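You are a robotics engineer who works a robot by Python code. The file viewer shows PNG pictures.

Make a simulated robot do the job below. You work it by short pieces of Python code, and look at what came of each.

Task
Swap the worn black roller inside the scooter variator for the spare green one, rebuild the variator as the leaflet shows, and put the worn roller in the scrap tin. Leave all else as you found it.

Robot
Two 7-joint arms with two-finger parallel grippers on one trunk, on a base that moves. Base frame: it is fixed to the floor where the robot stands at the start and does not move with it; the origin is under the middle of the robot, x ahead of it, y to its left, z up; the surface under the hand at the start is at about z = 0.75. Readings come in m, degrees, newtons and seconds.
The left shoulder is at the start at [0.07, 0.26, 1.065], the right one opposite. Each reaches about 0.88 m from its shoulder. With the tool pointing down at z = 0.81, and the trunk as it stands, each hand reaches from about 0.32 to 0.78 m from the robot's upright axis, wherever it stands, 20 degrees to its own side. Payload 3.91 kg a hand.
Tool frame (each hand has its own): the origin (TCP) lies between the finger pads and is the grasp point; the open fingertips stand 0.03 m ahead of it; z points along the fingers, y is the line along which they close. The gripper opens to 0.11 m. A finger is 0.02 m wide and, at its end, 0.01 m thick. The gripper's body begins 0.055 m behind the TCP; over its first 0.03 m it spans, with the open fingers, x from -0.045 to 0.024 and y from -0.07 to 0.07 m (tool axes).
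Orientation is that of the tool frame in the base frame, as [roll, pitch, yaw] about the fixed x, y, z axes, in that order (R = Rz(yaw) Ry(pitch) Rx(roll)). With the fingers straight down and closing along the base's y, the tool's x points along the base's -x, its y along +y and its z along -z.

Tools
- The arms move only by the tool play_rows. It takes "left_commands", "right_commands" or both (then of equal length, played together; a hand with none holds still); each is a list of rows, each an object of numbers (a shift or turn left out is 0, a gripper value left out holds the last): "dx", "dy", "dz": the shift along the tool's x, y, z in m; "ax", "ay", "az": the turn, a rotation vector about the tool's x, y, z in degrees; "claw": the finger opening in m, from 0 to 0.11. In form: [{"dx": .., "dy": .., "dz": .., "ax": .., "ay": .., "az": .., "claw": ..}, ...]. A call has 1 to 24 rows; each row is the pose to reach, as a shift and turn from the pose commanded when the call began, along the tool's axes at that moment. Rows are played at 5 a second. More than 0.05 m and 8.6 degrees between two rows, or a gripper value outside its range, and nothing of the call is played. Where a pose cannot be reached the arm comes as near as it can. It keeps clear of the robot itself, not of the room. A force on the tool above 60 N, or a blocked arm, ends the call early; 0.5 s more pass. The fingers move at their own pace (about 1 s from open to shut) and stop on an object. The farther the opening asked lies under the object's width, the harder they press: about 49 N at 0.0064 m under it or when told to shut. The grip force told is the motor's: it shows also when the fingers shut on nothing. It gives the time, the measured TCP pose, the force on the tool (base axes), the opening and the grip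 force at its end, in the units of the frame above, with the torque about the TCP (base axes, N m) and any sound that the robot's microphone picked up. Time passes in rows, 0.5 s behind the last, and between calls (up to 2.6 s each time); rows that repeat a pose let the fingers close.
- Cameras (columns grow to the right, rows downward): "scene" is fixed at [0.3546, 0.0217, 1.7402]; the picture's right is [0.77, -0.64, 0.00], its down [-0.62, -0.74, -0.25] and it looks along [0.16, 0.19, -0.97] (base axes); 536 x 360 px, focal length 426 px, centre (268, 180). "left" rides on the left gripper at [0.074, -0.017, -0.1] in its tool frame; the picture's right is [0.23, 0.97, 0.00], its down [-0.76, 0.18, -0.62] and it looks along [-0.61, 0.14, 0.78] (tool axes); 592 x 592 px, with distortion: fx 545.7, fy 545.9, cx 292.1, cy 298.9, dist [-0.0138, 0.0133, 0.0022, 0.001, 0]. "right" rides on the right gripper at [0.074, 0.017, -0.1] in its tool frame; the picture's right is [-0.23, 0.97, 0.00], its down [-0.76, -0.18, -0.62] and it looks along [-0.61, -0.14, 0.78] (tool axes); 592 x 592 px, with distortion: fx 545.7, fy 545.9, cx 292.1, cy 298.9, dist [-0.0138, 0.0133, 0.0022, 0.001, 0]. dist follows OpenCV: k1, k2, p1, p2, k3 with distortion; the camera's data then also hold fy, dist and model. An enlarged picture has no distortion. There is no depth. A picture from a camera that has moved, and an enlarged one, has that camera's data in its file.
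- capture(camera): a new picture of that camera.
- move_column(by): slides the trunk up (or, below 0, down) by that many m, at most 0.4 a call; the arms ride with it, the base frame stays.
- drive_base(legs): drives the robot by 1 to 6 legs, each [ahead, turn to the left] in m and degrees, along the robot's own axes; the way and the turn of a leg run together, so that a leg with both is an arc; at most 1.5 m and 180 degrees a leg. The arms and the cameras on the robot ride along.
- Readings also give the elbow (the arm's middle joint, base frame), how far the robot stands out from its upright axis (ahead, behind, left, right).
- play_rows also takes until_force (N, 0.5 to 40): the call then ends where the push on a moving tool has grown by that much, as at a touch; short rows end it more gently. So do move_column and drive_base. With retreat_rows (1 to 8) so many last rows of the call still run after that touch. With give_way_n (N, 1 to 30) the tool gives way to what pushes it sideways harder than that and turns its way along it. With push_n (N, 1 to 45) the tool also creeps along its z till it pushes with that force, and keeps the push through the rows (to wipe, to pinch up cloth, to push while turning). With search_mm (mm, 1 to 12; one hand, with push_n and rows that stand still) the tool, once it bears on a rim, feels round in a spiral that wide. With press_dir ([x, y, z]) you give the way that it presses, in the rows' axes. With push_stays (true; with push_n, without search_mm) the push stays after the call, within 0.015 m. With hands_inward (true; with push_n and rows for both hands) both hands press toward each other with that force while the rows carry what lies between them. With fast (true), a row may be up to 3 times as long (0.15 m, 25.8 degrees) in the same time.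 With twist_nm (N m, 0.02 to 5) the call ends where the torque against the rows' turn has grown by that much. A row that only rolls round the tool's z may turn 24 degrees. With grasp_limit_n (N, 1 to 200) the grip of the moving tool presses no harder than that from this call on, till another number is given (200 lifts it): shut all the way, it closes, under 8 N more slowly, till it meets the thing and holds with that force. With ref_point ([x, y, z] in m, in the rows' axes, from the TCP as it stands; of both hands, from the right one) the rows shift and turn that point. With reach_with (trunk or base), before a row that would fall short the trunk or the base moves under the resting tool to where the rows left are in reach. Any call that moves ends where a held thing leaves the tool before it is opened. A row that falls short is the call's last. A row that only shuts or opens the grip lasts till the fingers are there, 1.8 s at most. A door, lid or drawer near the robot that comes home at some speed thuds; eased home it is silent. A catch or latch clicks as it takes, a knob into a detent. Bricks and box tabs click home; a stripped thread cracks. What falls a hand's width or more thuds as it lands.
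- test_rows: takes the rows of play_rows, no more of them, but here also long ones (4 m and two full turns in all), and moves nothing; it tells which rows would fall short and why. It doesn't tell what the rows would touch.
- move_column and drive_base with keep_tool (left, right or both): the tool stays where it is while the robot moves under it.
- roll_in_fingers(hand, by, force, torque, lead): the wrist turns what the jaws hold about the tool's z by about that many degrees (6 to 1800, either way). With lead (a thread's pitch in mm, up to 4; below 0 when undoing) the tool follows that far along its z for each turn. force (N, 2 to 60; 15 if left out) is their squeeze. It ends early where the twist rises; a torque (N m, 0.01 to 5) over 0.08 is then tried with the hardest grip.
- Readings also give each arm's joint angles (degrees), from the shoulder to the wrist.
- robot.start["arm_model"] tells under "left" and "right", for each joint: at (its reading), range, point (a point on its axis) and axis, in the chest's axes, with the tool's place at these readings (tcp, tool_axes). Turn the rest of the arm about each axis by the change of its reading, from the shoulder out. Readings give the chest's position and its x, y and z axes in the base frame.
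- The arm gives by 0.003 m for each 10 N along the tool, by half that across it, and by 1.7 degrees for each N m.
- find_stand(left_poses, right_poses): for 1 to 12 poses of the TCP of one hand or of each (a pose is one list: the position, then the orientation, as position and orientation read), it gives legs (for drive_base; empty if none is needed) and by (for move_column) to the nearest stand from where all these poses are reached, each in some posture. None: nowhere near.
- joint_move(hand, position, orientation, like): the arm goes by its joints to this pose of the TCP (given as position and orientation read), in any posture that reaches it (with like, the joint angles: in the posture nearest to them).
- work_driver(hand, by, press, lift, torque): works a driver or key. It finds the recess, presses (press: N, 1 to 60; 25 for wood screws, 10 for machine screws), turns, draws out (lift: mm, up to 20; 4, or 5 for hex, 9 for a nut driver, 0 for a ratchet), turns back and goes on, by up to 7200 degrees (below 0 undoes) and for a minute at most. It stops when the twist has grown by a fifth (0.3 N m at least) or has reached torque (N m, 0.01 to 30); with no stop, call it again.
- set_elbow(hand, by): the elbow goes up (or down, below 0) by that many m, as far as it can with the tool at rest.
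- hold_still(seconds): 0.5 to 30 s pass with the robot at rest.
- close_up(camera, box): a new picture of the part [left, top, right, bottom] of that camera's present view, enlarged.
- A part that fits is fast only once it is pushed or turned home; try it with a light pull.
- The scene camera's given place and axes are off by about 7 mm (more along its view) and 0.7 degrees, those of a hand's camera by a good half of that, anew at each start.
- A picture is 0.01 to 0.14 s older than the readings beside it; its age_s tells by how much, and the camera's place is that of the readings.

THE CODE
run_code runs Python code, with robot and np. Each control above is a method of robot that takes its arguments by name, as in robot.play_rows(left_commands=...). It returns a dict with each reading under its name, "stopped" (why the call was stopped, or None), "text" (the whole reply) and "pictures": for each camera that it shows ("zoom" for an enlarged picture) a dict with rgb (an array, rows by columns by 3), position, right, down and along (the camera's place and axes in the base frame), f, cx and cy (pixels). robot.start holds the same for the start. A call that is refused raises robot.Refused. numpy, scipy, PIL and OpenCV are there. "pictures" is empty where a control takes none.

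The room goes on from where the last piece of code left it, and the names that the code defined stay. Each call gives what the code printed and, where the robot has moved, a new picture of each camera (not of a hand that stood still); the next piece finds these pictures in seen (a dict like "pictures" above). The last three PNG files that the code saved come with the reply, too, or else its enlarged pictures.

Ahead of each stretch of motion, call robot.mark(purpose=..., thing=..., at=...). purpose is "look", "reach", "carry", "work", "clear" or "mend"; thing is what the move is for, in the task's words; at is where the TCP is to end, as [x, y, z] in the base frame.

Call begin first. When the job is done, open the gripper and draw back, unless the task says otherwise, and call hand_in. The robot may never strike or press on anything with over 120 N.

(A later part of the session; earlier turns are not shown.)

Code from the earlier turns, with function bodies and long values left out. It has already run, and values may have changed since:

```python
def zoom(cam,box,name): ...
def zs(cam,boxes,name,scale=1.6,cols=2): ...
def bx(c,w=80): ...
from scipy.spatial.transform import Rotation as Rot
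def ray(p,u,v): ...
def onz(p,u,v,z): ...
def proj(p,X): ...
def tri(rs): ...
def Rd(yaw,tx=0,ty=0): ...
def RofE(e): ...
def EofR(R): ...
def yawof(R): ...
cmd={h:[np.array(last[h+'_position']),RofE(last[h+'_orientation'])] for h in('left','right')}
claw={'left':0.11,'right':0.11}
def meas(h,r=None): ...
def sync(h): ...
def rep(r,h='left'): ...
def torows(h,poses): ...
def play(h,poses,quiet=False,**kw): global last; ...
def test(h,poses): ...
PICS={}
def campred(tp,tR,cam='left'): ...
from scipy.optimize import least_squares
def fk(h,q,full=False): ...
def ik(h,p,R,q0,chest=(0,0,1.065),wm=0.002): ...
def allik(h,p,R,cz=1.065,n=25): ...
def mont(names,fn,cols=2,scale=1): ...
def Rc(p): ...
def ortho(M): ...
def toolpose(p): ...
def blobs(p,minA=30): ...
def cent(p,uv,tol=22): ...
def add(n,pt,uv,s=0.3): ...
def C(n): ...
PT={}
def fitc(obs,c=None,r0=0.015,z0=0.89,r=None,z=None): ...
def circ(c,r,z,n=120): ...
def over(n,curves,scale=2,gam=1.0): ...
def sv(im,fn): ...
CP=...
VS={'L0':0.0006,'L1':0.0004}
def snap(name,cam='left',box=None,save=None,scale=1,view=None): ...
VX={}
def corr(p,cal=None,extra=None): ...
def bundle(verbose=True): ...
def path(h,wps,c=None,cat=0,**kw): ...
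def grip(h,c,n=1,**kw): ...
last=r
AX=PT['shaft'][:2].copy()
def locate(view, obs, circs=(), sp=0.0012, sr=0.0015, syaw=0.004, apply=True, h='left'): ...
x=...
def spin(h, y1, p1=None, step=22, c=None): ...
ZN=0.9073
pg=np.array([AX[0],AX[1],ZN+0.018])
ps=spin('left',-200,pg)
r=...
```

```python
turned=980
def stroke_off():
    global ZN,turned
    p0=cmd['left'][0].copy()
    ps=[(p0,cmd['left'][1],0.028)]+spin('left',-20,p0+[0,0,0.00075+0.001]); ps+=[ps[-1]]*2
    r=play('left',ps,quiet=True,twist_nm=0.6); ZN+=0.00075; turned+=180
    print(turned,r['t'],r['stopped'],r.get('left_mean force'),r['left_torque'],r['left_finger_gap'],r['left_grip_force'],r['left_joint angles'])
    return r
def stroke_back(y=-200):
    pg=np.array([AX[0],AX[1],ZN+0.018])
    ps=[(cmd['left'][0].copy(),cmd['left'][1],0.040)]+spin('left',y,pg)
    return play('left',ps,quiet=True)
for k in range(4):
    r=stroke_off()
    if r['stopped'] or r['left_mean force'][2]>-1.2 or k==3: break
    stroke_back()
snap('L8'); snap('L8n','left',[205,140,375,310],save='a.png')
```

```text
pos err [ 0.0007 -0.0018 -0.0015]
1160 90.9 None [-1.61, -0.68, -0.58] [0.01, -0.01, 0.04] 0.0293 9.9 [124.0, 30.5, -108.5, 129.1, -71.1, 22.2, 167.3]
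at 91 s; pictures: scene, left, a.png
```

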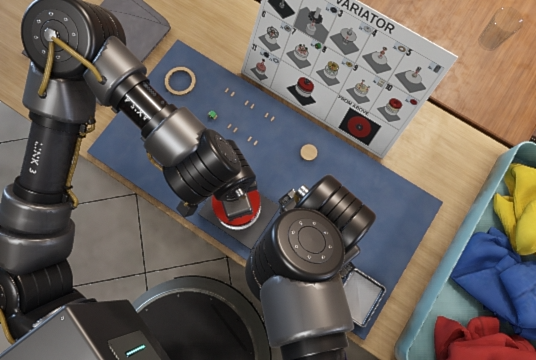

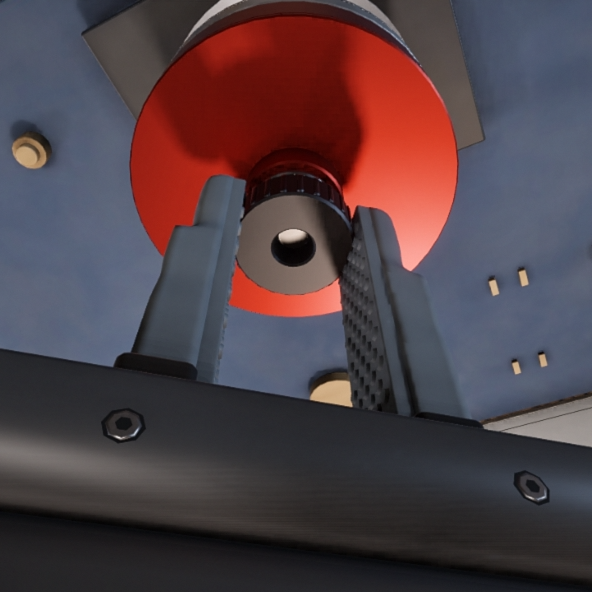

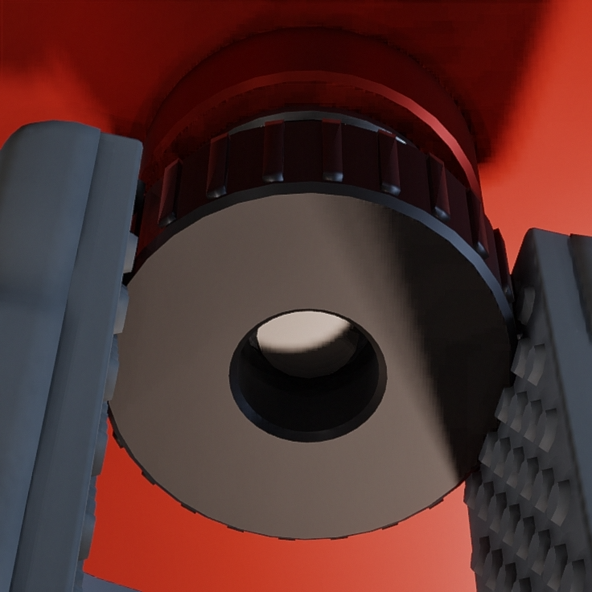

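```python
p0=cmd['left'][0].copy()
r=play('left',[(p0+[0,0,0.001],Rd(-20),0.024)]+[(p0+[0,0,0.002],Rd(-20),0.024)]*3)
print(r['left_mean force'])
snap('L9n','left',[205,140,375,310]); mont(['L8n','L9n'],'a.png')
```

```text
pos err [ 0.     -0.0006 -0.0037]
t 92.5 stop None | p [0.4146 0.1973 0.9254] yaw -20.2 z [ 0.0006  0.0016 -1.    ] F [-1.1, 0.0, -3.7] T [0.0, -0.05, 0.01] gap 0.0288 gf 37.1 q [124.0, 30.5, -108.5, 129.2, -71.1, 22.2, 167.3]
    ["left joints allow a turn about the tool's z of: [340.0, 0.0]"]
[-1.64, -1.15, -4.13]
at 93 s; pictures: scene, a.png
```

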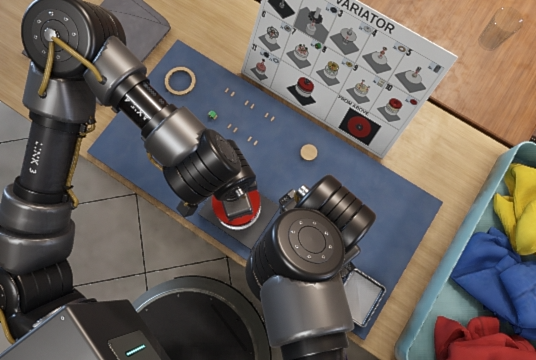

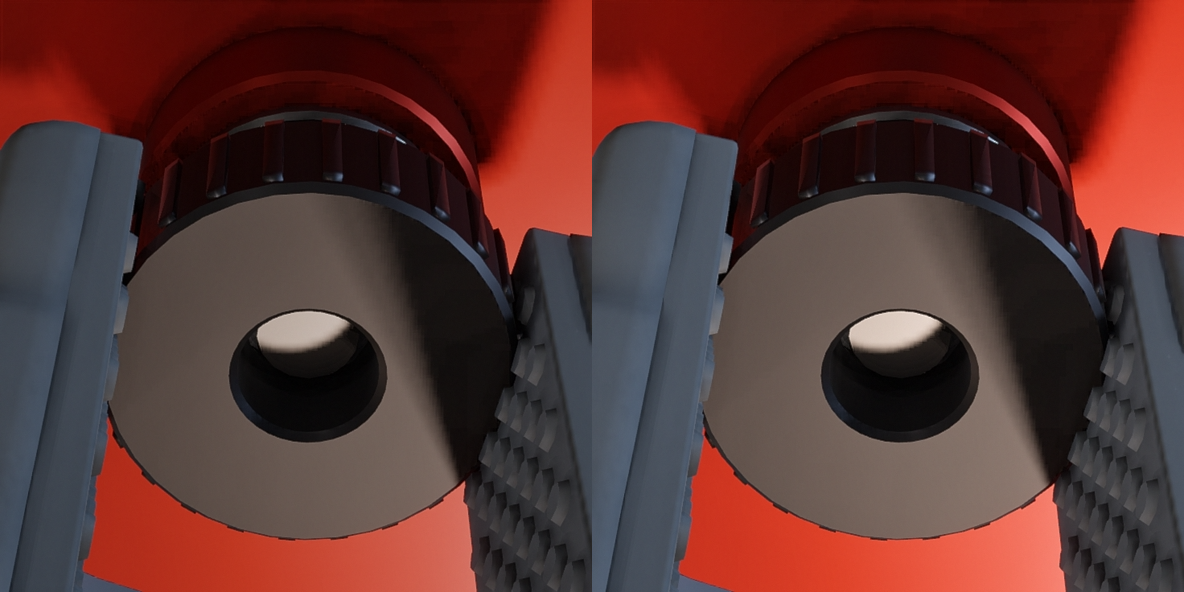

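```python
def stroke_off():
    global ZN,turned
    p0=cmd['left'][0].copy()
    ps=[(p0,cmd['left'][1],0.026)]+spin('left',-20,p0+[0,0,0.00075+0.0025]); ps+=[ps[-1]]*2
    r=play('left',ps,quiet=True,twist_nm=0.6); ZN+=0.00075; turned+=180
    print(turned,r['t'],r['stopped'],r.get('left_mean force'),r['left_torque'],r['left_finger_gap'],r['left_grip_force'],r['left_position'])
    return r
_play=play
def play(h,poses,quiet=False,**kw):
    global last
    r=robot.play_rows(**{h+'_commands':torows(h,poses)},**kw); last=r
    for p,R,c in poses:
        if c is not None: claw[h]=c
    if r['stopped'] or 'push_n' in kw or 'give_way_n' in kw: sync(h)
    else:
        cmd[h]=[np.array(poses[-1][0]),poses[-1][1]]
        if np.linalg.norm(meas(h)[0]-cmd[h][0])>0.004: print('   pos err',meas(h)[0]-cmd[h][0])
    if not quiet: rep(r,h)
    return r
for k in range(4):
    stroke_back()
    r=stroke_off()
    if r['stopped'] or r['left_mean force'][2]>-1.6: break
snap('L10'); snap('L10n','left',[205,120,375,290],save='a.png')
```

```text
1340 99.1 None [-1.9, -1.79, -3.89] [0.01, 0.0, -0.01] 0.0289 23.3 [0.4148, 0.1973, 0.9258]
1520 105.5 None [-0.34, 0.25, -0.89] [-0.05, 0.01, 0.01] 0.0288 23.0 [0.4144, 0.1968, 0.931]
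at 105 s; pictures: scene, left, a.png
```

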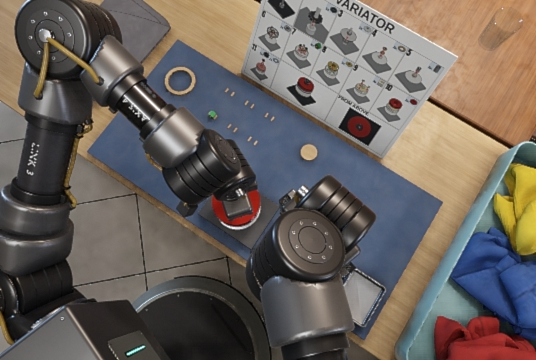

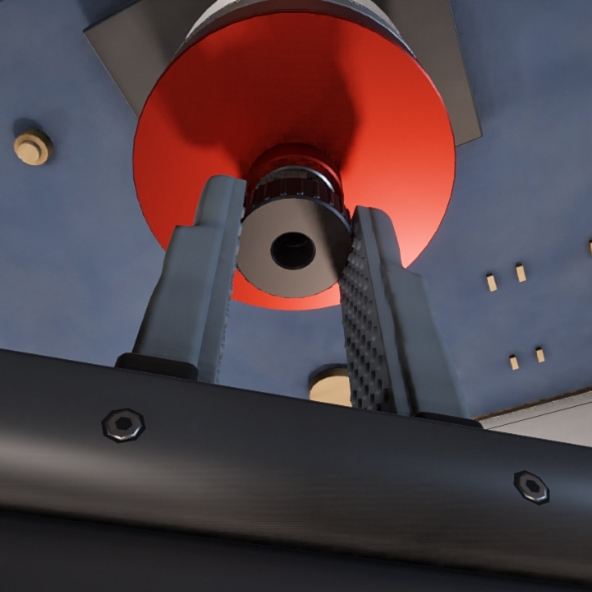

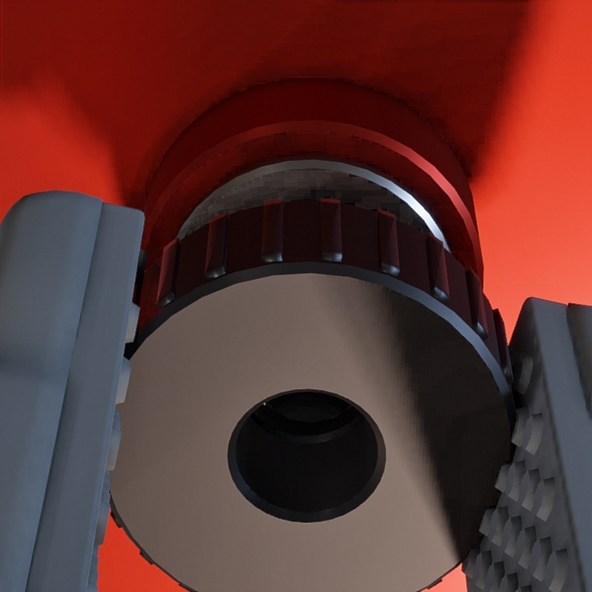

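```python
NUTP=np.array([0.476,0.333])
robot.mark(purpose='carry',thing='variator nut',at=[0.476,0.333,0.795])
p0=cmd['left'][0].copy()
r=play('left',path('left',[(p0+[0,0,0.03],Rd(-24))],v=0.015))
snap('L11'); snap('L11w','left',[225,80,365,220],save='a.png',scale=2)
```

```text
t 106.5 stop None | p [0.4156 0.1985 0.9596] yaw -24.6 z [ 0.0032 -0.0015 -1.    ] F [0.2, 0.3, -1.4] T [-0.01, 0.0, -0.01] gap 0.0288 gf 23.6 q [129.2, 30.6, -108.9, 127.9, -70.7, 27.4, 162.0]
    ["left joints allow a turn about the tool's z of: [330.0, -10.0]"]
at 107 s; pictures: scene, left, a.png
```

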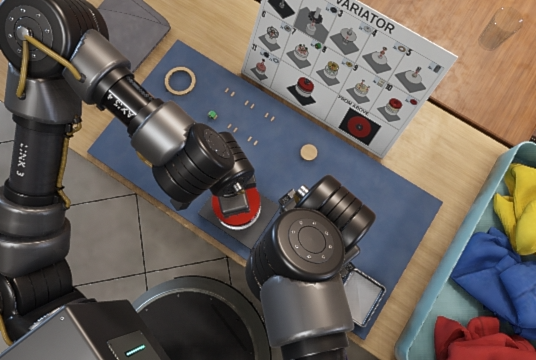

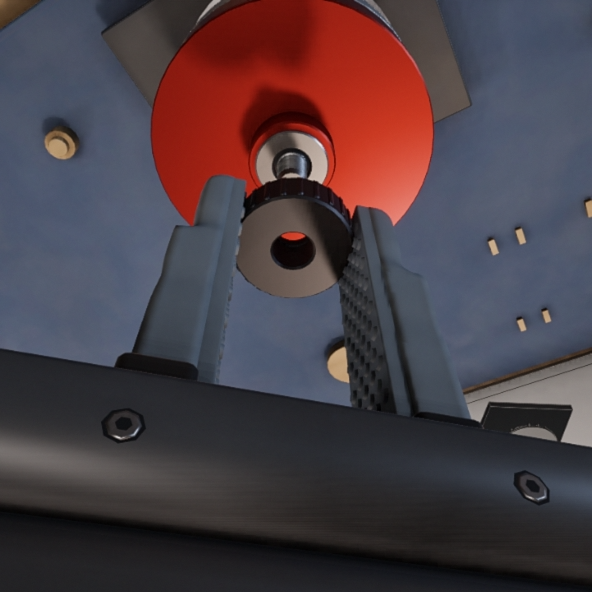

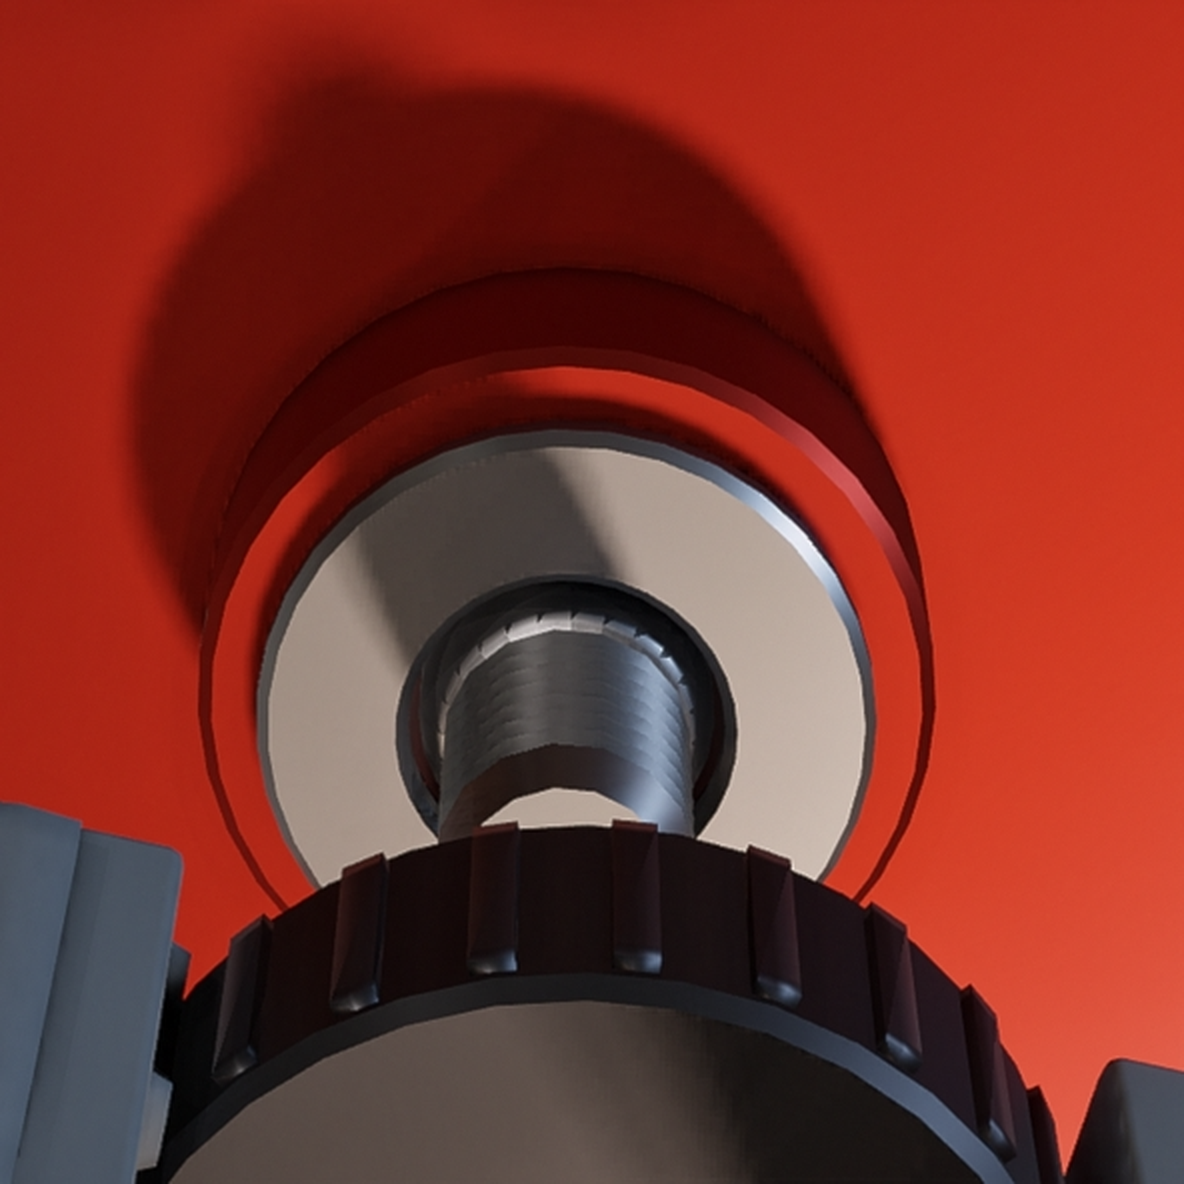

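```python
snap('L11p','left',[12,95,112,195]); snap('L11r','left',[470,200,570,300]); snap('L11n','left',[205,150,375,320]); print(blobs(PICS['L11r']))
h2=lambda L:[(u/2,v/2) for u,v in L]
print('washer top',fitc({'L11w':h2([(268,735),(866,720),(565,447),(340,545),(790,540),(300,850),(840,840)])},c=AX))
print('washer top',fitc({'L11w':h2([(268,735),(866,720),(565,447),(340,545),(790,540),(300,850),(840,840)])},r=0.0116))
print('washer in',fitc({'L11w':h2([(395,735),(737,730),(565,575),(440,625),(690,625)])},c=AX,r0=0.006))
print('hub top',fitc({'L11w':h2([(211,700),(922,690),(565,366),(280,502),(850,505),(230,830),(900,830)])},c=AX))
print('hub top',fitc({'L11w':h2([(211,700),(922,690),(565,366),(280,502),(850,505),(230,830),(900,830)])},z=0.8867))
print('hub bot',fitc({'L11w':h2([(565,267),(330,355),(800,355)])},c=AX))
print(proj(C('L11r'),[PT['N5'],PT['N6']]),proj(C('L11p'),PT['peg3']))
mont(['L11p','L11n'],'a.png')
for n,uv in dict(m1=(88,152),m2=(178,41),m3=(443,203),m4=(362,337)).items(): print(n,onz(C('S2'),*uv,0.762))
print('peg1',onz(C('S0p'),393/2,293/2,0.773),'ring',onz(C('S2'),180,80,0.772))
```

```text
[([300.6, 216.3], 3201), ([138.7, 281.0], 3076)]
washer top (array([0.4146, 0.1979]), 0.0118, 0.8925, 'rms mm 0.54')
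washer top (array([0.413 , 0.1975]), 0.0116, 0.8958, 'rms mm 0.02')
washer in (array([0.4146, 0.1979]), 0.0068, 0.8928, 'rms mm 0.55')
hub top (array([0.4146, 0.1979]), 0.0143, 0.891, 'rms mm 0.63')
hub top (array([0.4163, 0.1968]), 0.0146, 0.8867, 'rms mm 0.09')
hub bot (array([0.4146, 0.1979]), 0.015, 0.8821, 'rms mm 0.40')
[[310.4629 204.9334]
 [148.7804 269.8492]] [[280.7879 301.455 ]]
m1 [0.2196 0.5402 0.762 ]
m2 [0.565  0.6487 0.762 ]
m3 [ 0.7966 -0.0858  0.762 ]
m4 [ 0.451  -0.1864  0.762 ]
peg1 [0.4021 0.4193 0.773 ] ring [0.5023 0.5502 0.772 ]
at 107 s; pictures: a.png
```

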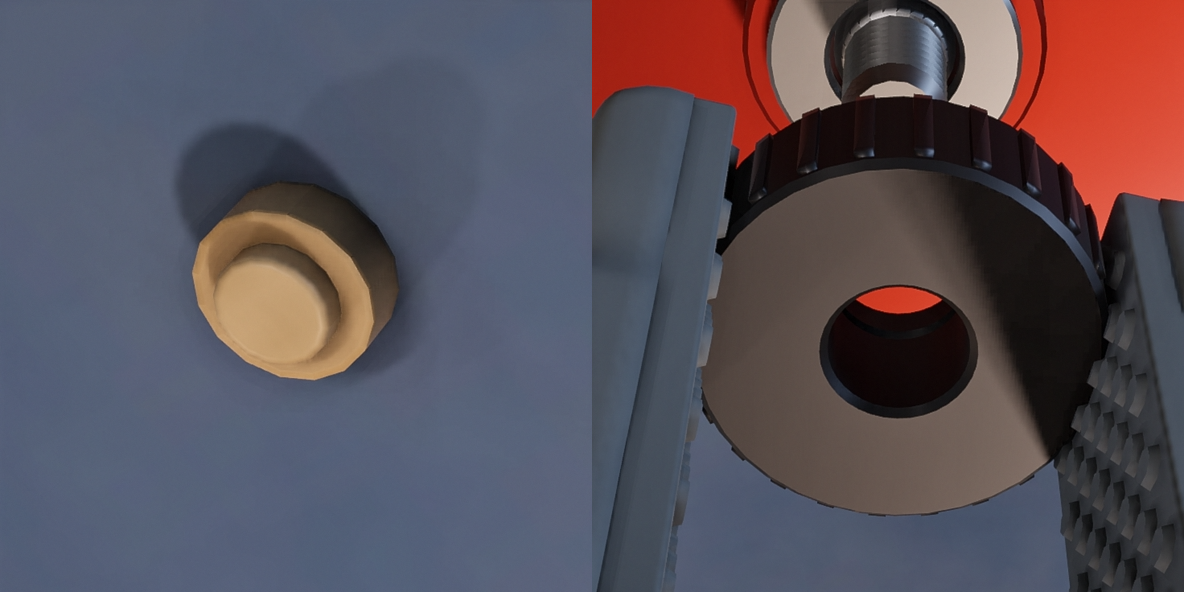

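```python
hub=h2([(211,700),(922,690),(565,366),(280,502),(850,505),(230,830),(900,830)])
x=locate('L11',[('L11p',PT['peg3'],(270,308)),('L11r',PT['N5'],(300.6,216.3)),('L11r',PT['N6'],(138.7,281.0))],[('L11w',AX,0.0145,0.8867,hub)],sr=0.003,apply=False)
print('hub',fitc({'L11w':hub},c=AX),fitc({'L11w':hub},z=0.8867))
w=h2([(268,735),(866,720),(565,447),(340,545),(790,540),(300,850),(840,840)])
print('washer',fitc({'L11w':w},c=AX))
print('hub bot',fitc({'L11w':h2([(565,267),(330,355),(800,355)])},c=AX))
sv(over('L11',[circ(AX,0.0495,0.8769),circ(AX,0.0145,0.8867),circ(AX,0.015,0.8768)]),'a.png')
print(last['text'])
```

```text
locate L11 [-1.43  1.03 -1.08 -0.88 -4.25  2.56] sd [0.2  0.14 0.31 1.   1.18 0.92] cost 4.2 -> [0.4132 0.1989 0.959 ]
hub (array([0.4146, 0.1979]), 0.0145, 0.887, 'rms mm 0.10') (array([0.4147, 0.1978]), 0.0146, 0.8867, 'rms mm 0.10')
washer (array([0.4146, 0.1979]), 0.012, 0.8885, 'rms mm 0.07')
hub bot (array([0.4146, 0.1979]), 0.0147, 0.876, 'rms mm 0.02')
t: 106.5
left_position: [0.4156, 0.1985, 0.9596]
left_orientation: [180.0, 0.2, 155.4]
left_wrist_force: [0.2, 0.3, -1.4]
left_torque: [-0.01, 0.0, -0.01]
left_finger_gap: 0.0288
left_grip_force: 23.6
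left_joint angles: [129.2, 30.6, -108.9, 127.9, -70.7, 27.4, 162.0]
left_elbow: [0.3386, 0.4261, 1.2707]
right_position: [0.4547, 0.0369, 1.0921]
right_orientation: [179.9, 0.0, -180.0]
right_wrist_force: [-1.6, 0.3, 0.0]
right_torque: [0.01, -0.02, -0.03]
right_finger_gap: 0.1097
right_grip_force: 0.1
right_joint angles: [146.7, -8.4, -118.9, 85.1, -54.7, 58.9, -172.2]
right_elbow: [0.2879, -0.1761, 1.3649]
left joints allow a turn about the tool's z of: [330.0, -10.0]
trunk travel left (down, up): [-0.575, 0.365]
robot x, y, heading: [-0.0008, -0.0002, -0.0]
stands out: [0.502, 0.284, 0.5, 0.325]
chest position: [0.0016, 0.0007, 1.0643]
chest axes: [[1.0, 0.0, -0.0002], [0.0, 1.0, -0.0001], [0.0002, 0.0001, 1.0]]
at 107 s; pictures: a.png
```

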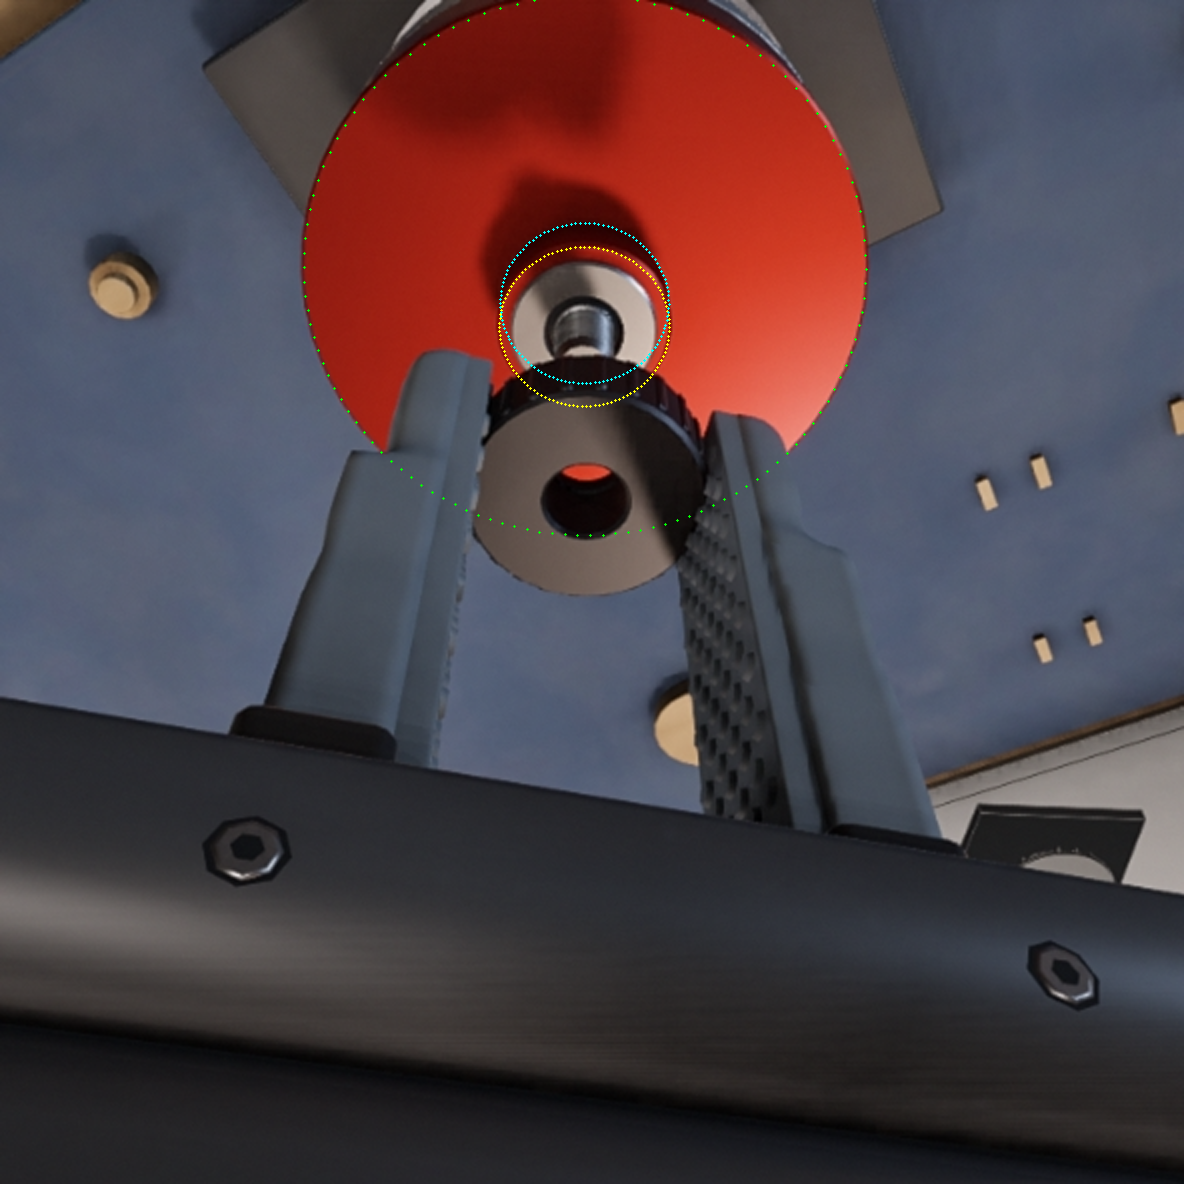

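```python
ps=path('left',[((0.470,0.32,0.945),Rd(-60)),((0.476,0.333,0.805),Rd(-70))],blend=0.04)
r=play('left',ps)
snap('L12'); print(proj(C('L12'),[PT['peg2'],PT['N5'],PT['N6'],PT['N4']]))
```

```text
t 109.4 stop None | p [0.4761 0.3337 0.8047] yaw -70.1 z [ 0.0022 -0.001  -1.    ] F [0.3, 0.0, -0.4] T [0.01, -0.03, 0.0] gap 0.0288 gf 23.4 q [113.8, 43.8, -126.9, 114.2, -65.0, 7.5, 86.5]
    ["left joints allow a turn about the tool's z of: [260.0, -80.0]"]
[[152.1928  25.7245]
 [435.0261 326.6996]
 [414.3504 361.7983]
 [496.0052 224.4675]]
at 109 s; pictures: scene, left
```

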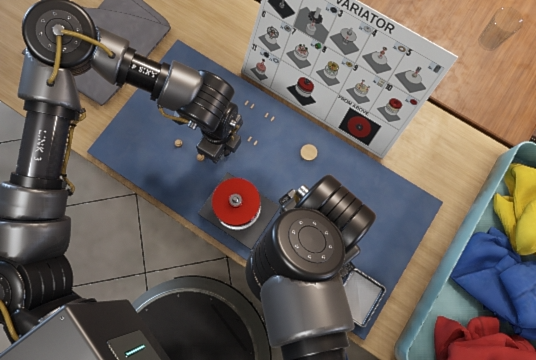

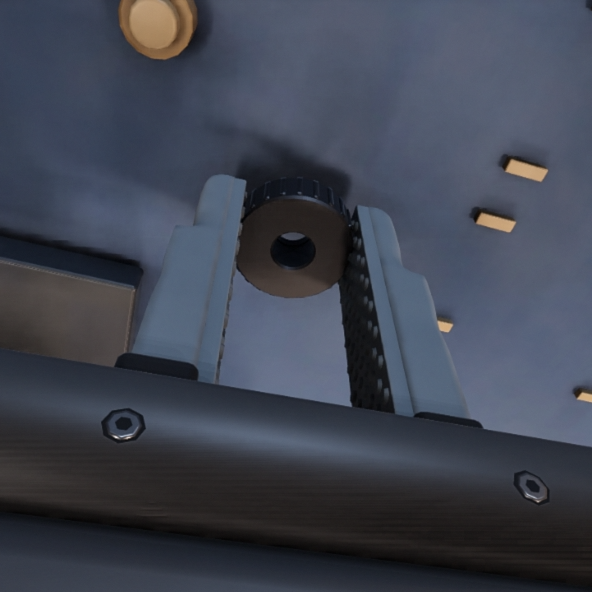

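```python
snap('L12p','left',[105,0,205,100]); snap('L12r','left',[460,140,560,240]); b=blobs(PICS['L12r']); print(b)
mont(['L12p','L12r'],'a.png')
r=play('left',[((0.476,0.333,z),Rd(-70),None) for z in (0.802,0.799,0.797,0.7955,0.7945,0.7945,0.7945)]); print(r['left_mean force'])
```

```text
[([393.5, 184.0], 16245), ([213.6, 491.8], 13324)]
t 110.8 stop None | p [0.4782 0.3316 0.794 ] yaw -70.1 z [ 0.0006 -0.0016 -1.    ] F [-0.3, -0.1, -0.7] T [0.02, 0.02, -0.03] gap 0.0288 gf 23.7 q [110.5, 44.5, -123.8, 113.4, -66.8, 5.9, 85.8]
    ["left joints allow a turn about the tool's z of: [260.0, -90.0]"]
[0.27, -0.16, -0.53]
at 111 s; pictures: scene, left, a.png
```

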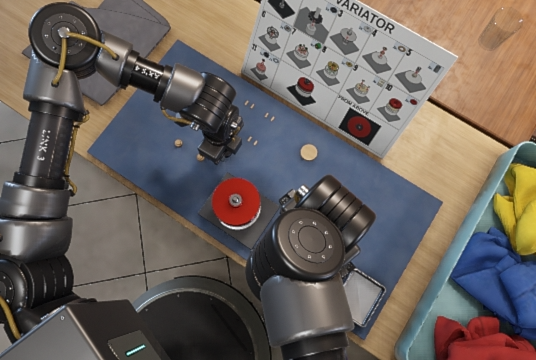

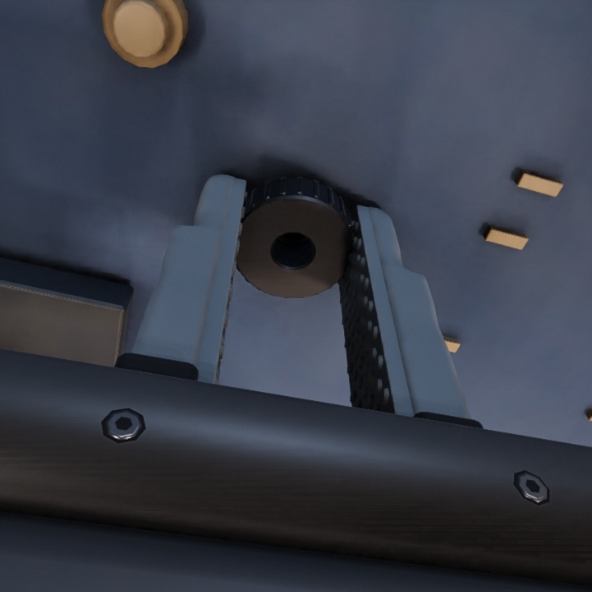

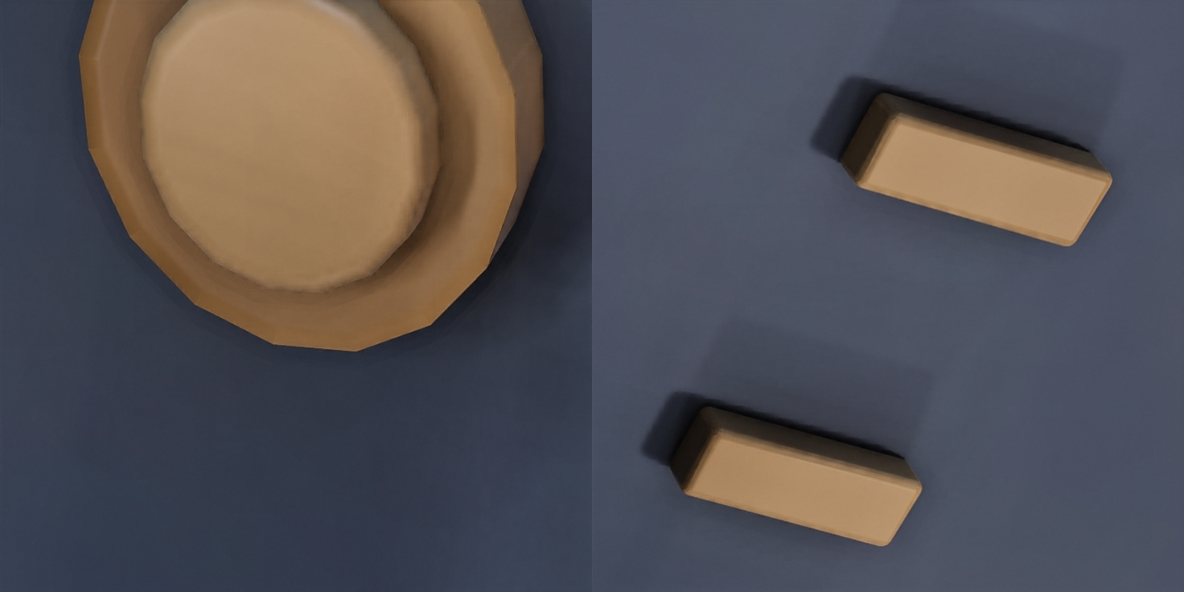

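```python
snap('L13p','left',[96,0,196,100]); snap('L13r','left',[474,160,574,260]); b13=blobs(PICS['L13r']); print(b13)
r=play('left',[((0.476,0.333,z),Rd(-70),None) for z in (0.7935,0.7925,0.7925,0.7925)]); print(r['left_mean force'])
mont(['L13p','L13r'],'a.png')
```

```text
[([393.0, 152.3], 17867), ([196.2, 473.1], 14510)]
t 111.7 stop None | p [0.4782 0.3317 0.7936] yaw -70.1 z [ 0.0022 -0.001  -1.    ] F [0.4, 0.0, 2.6] T [0.02, 0.0, 0.02] gap 0.0288 gf 23.1 q [110.4, 44.5, -123.8, 113.3, -66.7, 5.8, 85.7]
    ["left joints allow a turn about the tool's z of: [260.0, -90.0]"]
[0.06, 0.4, 2.29]
at 112 s; pictures: scene, a.png
```

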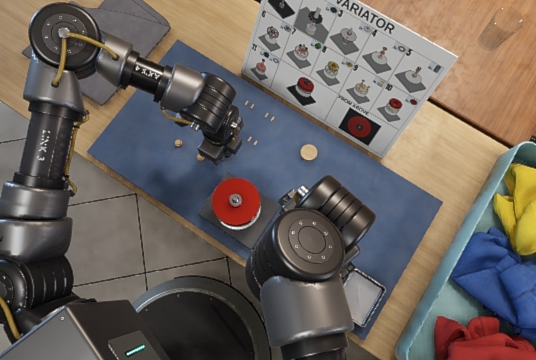

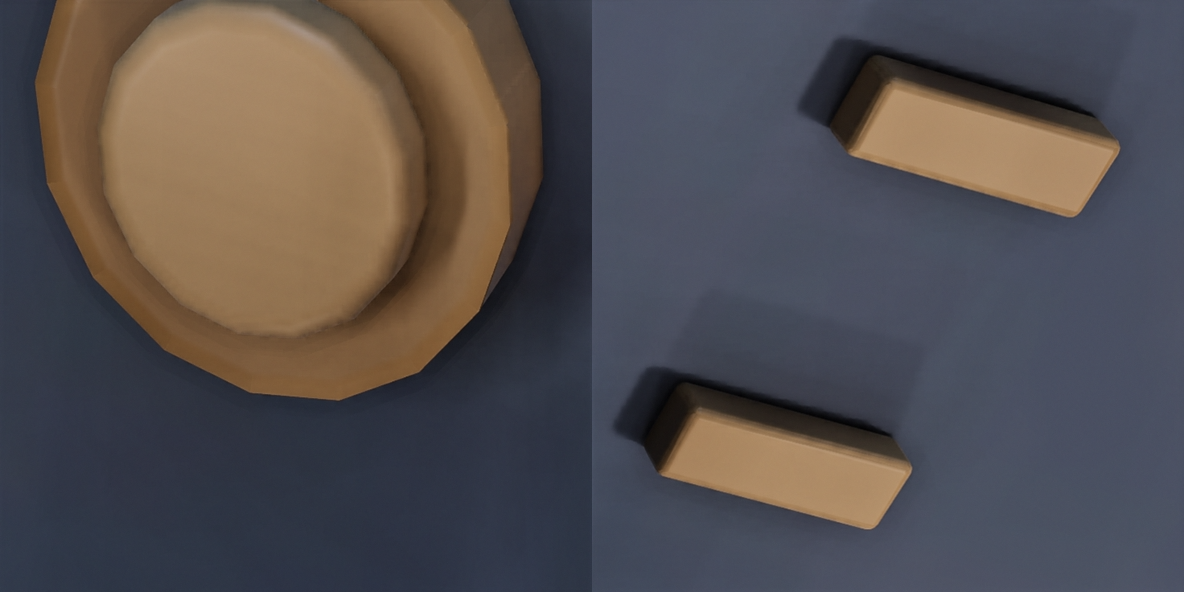

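```python
add('L12r','N3',b[0][0],0.5);add('L12r','N4',b[1][0],0.5);add('L13r','N3',b13[0][0],0.5);add('L13r','N4',b13[1][0],0.5)
add('L13p','peg2',(254,176),0.7); add('L12p','peg2',(281,141),0.8)
add('L11p','peg3',(270,308),0.6);add('L11r','N5',(300.6,216.3));add('L11r','N6',(138.7,281.0))
add('L6p','peg3',(280,333),0.6);add('L6r','N5',(531.1,261.6));add('L6r','N6',(350.4,360.1)); add('L6n','shaft',(306,342),0.6)
VS.update(L6=0.0015,L11=0.001,L12=0.0007,L13=0.0007)
bundle(); AX=PT['shaft'][:2].copy()
print('peg2 shoulder',fitc({'L13p':[(36,85),(48,183),(94,275),(165,350),(251,393),(339,400),(419,372),(479,311),(509,222),(505,122)],'L12p':[(80,55),(89,148),(130,236),(195,304),(274,344),(356,351),(431,324),(487,266),(516,186),(513,92)],'L1p':[(212,303),(377,303),(294,217),(294,386)]},r0=0.009,z0=0.77))
print('peg2 top',fitc({'L13p':[(102,150),(410,190),(280,334),(240,15),(165,292),(380,282)],'L1p':[(243,314),(349,312),(296,367),(296,255)]},r0=0.005,z0=0.773))
robot.mark(purpose='clear',thing='variator nut',at=[0.476,0.333,0.83])
r=play('left',[(np.array([0.476,0.333,0.7935]),Rd(-70),0.042)],quiet=True)
snap('L14'); snap('L14n','left',[205,150,375,320],save='a.png')
```

```text
cost 23.630572194160283 n 88
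left [-0.902   1.0801 -2.9981 11.7916  1.7045 -6.7162] [0.2578 0.6517 0.8813 1.8023 1.5461 1.0537] tool offs [ 0.7919 -1.1123 -3.0174]
scene [  0.7389   1.1533  -0.3658   0.9062  -2.2582 -16.1066]
finger [ 9.7646  0.6911 30.3314] [0.0785 0.1623 0.9464]
L0 [-0.63 -0.18 -0.38 -0.14  0.77  0.29]
L1 [-0.19 -0.18  0.49 -0.34  0.03 -0.54]
L11 [-0.87  0.6  -0.49 -0.06  0.41  0.6 ]
L12 [-0.14 -0.04  0.21  0.02  0.    0.03]
L13 [ 0.69 -0.64 -0.39 -0.08  0.08  0.17]
L2 [-0.2   0.21 -0.05 -0.23  0.17 -0.05]
L3 [ 0.29  0.03 -0.06  0.01 -0.09  0.  ]
L4 [ 0.09  0.01  0.01  0.   -0.03  0.  ]
L5 [ 0.09 -0.04 -0.09 -1.05  1.49 -2.09]
L6 [-0.82  0.14  2.1   1.62 -2.1   0.82]
N3 [0.5246 0.3785 0.7644] [0.47 0.38 1.2 ]
disc [0.6314 0.2048 0.7685] [1.05 0.78 1.65]
peg2 [0.421  0.3577 0.7735] [0.37 0.41 1.39]
peg3 [0.4321 0.0593 0.768 ] [0.56 1.17 2.16]
shaft [0.4146 0.1979 0.9019] [0.17 0.23 1.03]
peg2 shoulder (array([0.4212, 0.3577]), 0.0084, 0.7704, 'rms mm 0.10')
peg2 top (array([0.4211, 0.3577]), 0.0053, 0.7736, 'rms mm 0.13')
at 113 s; pictures: scene, left, a.png
```

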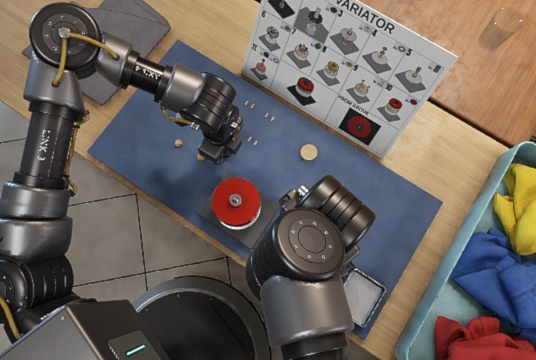

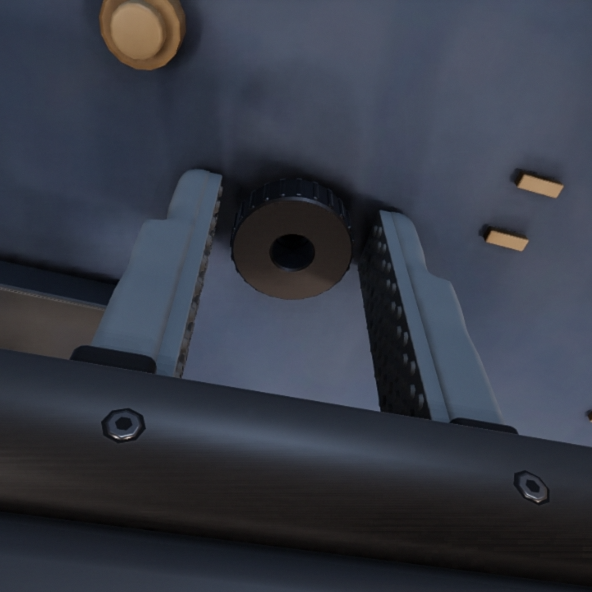

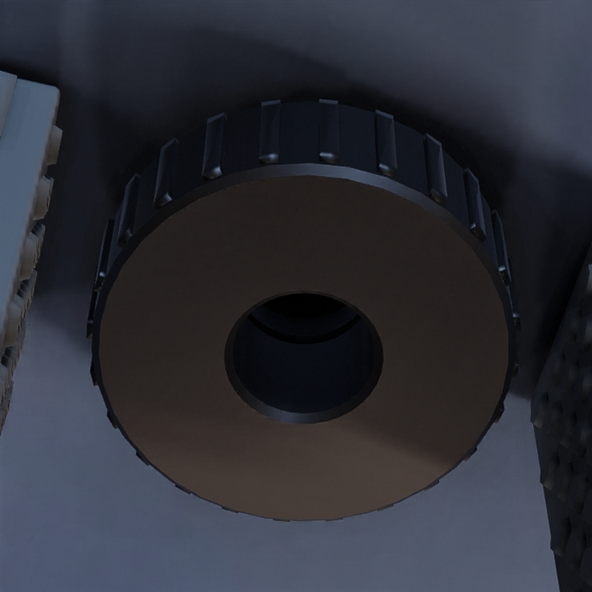

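```python
print('nut on mat',fitc({'L14n':[(99,350),(510,350),(305,176),(303,520)]},r=0.0154,z0=0.776))
robot.mark(purpose='reach',thing='washer',at=[AX[0],AX[1],0.9172])
ps=path('left',[((0.476,0.333,0.90),Rd(-70)),((0.452,0.28,0.955),Rd(-70)),((AX[0],AX[1],0.955),Rd(-70)),((AX[0],AX[1],0.921),Rd(-70))],c=0.028,cat=0.35,blend=0.025)
print(np.array([p[0] for p in ps]))
r=play('left',ps)
snap('L15'); snap('L15w','left',[205,120,375,290])
sv(over('L15w',[circ(AX,0.012,0.8885),circ(AX,0.0145,0.8867),circ(AX,0.004,0.9019,30)]),'a.png')
```

```text
nut on mat (array([0.4763, 0.3318]), 0.0154, 0.7764, 'rms mm 0.05')
[[0.476  0.333  0.8021]
 [0.476  0.333  0.8279]
 [0.476  0.333  0.8623]
 [0.4746 0.3299 0.8953]
 [0.4666 0.3123 0.9214]
 [0.4562 0.2892 0.9444]
 [0.4436 0.2615 0.9548]
 [0.4293 0.2301 0.955 ]
 [0.4174 0.2039 0.9491]
 [0.4146 0.1979 0.9297]
 [0.4146 0.1979 0.921 ]]
t 115.2 stop None | p [0.4155 0.1963 0.9218] yaw -70.4 z [ 0.0012 -0.0033 -1.    ] F [0.3, -0.1, 0.0] T [0.0, 0.0, 0.0] gap 0.0279 gf 0.0 q [125.0, 29.7, -111.6, 129.4, -68.2, 21.0, 117.7]
    ["left joints allow a turn about the tool's z of: [290.0, -50.0]"]
at 115 s; pictures: scene, left, a.png
```

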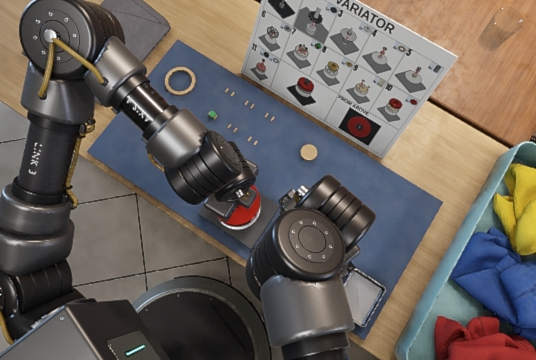

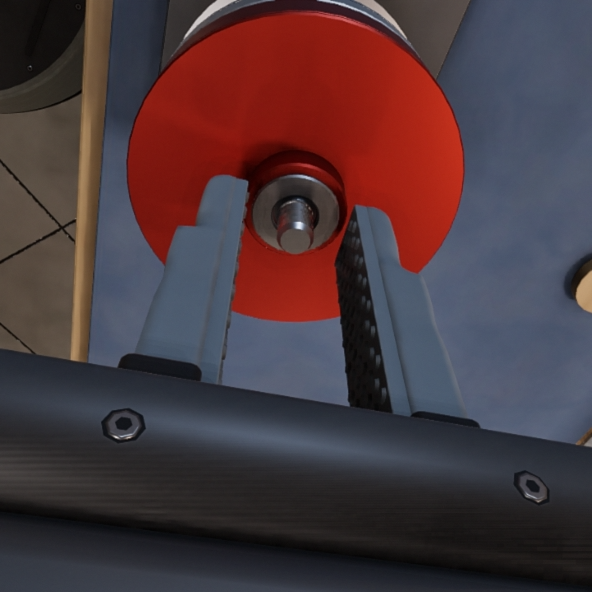

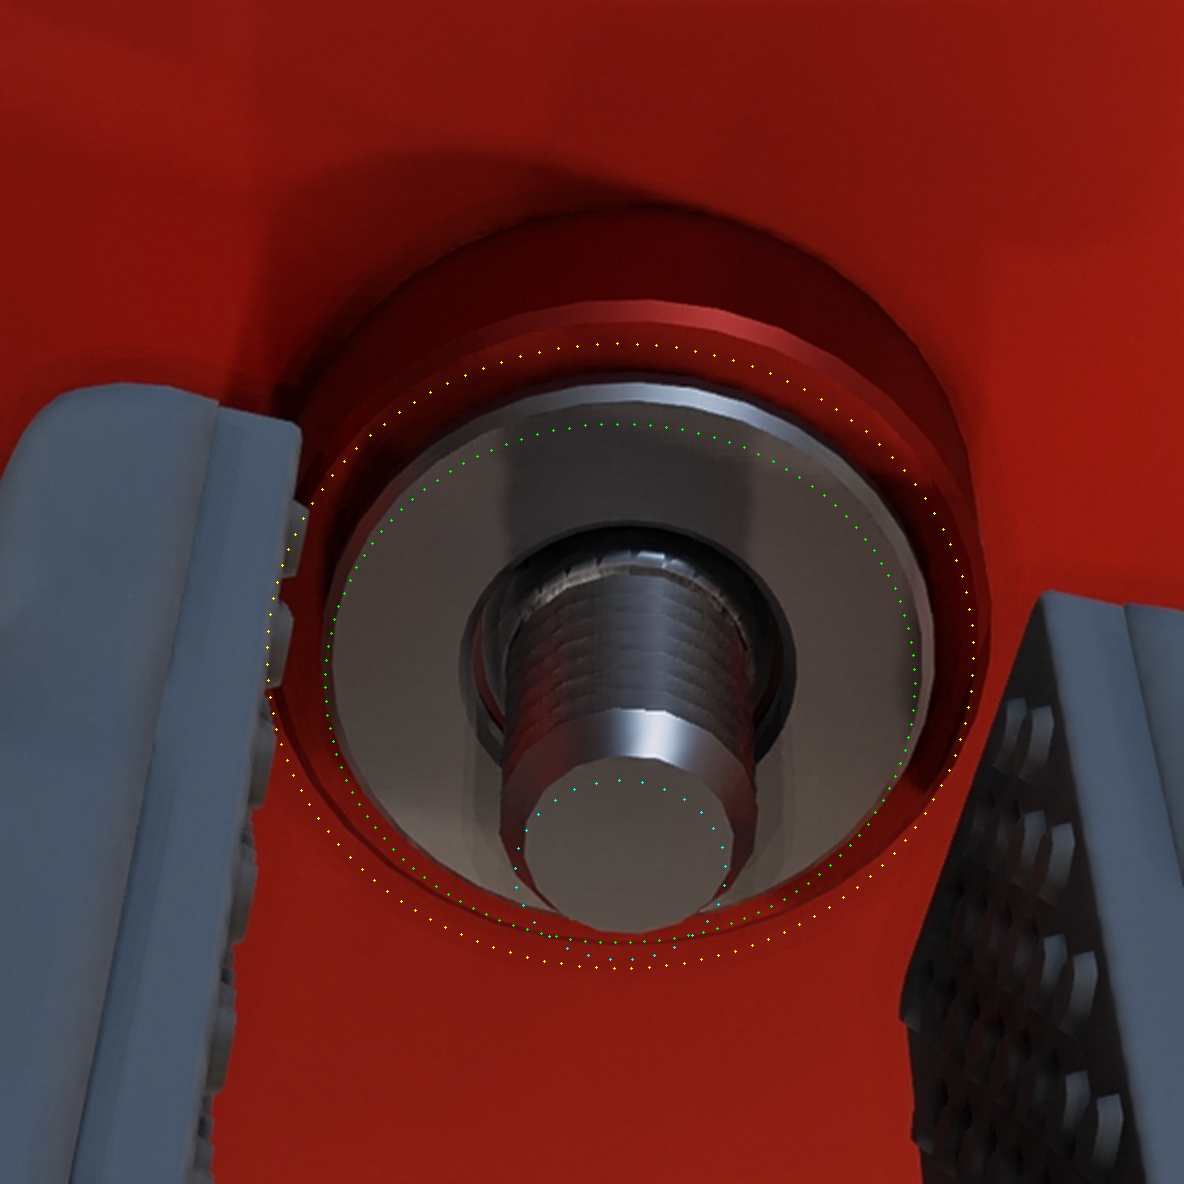

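```python
hub=h2([(640,323),(440,385),(840,390),(978,640),(630,941),(370,840),(850,860)])
x=locate('L15',[('L15w',PT['shaft'],(628/2,844/2))],[('L15w',AX,0.0145,0.8867,hub)],sp=0.001,sr=0.001,syaw=0.001,apply=False)
wc=fitc({'L15w':h2([(335,650),(922,650),(635,402),(420,478),(850,480),(440,855),(820,858)])},z=0.8885); print(wc)
tgt=np.array([wc[0][0],wc[0][1]])-x[:2]; print(tgt)
r=play('left',[((tgt[0],tgt[1],z),Rd(-70),None) for z in (0.9195,0.918,0.9168,0.9162,0.9162,0.9162)]); print(r['left_mean force'])
snap('L16w','left',[205,120,375,290]); sv(over('L16w',[]),'a.png')
```

```text
locate L15 [-0.42  0.03  2.33 -0.09 -0.11  0.  ] sd [0.2  0.27 0.55 0.99 0.99 1.  ] cost 7.9 -> [0.4142 0.1979 0.9233]
(array([0.4147, 0.198 ]), 0.0121, 0.8885, 'rms mm 0.09')
[0.4151 0.198 ]
t 116.4 stop None | p [0.416  0.1975 0.9178] yaw -70.3 z [ 0.0051 -0.0038 -1.    ] F [0.1, 0.5, 4.7] T [0.01, -0.02, -0.01] gap 0.028 gf 0.3 q [125.3, 29.6, -113.0, 129.5, -67.0, 20.3, 117.6]
    ["left joints allow a turn about the tool's z of: [290.0, -50.0]"]
[0.45, -0.01, 5.95]
at 116 s; pictures: scene, left, a.png
```

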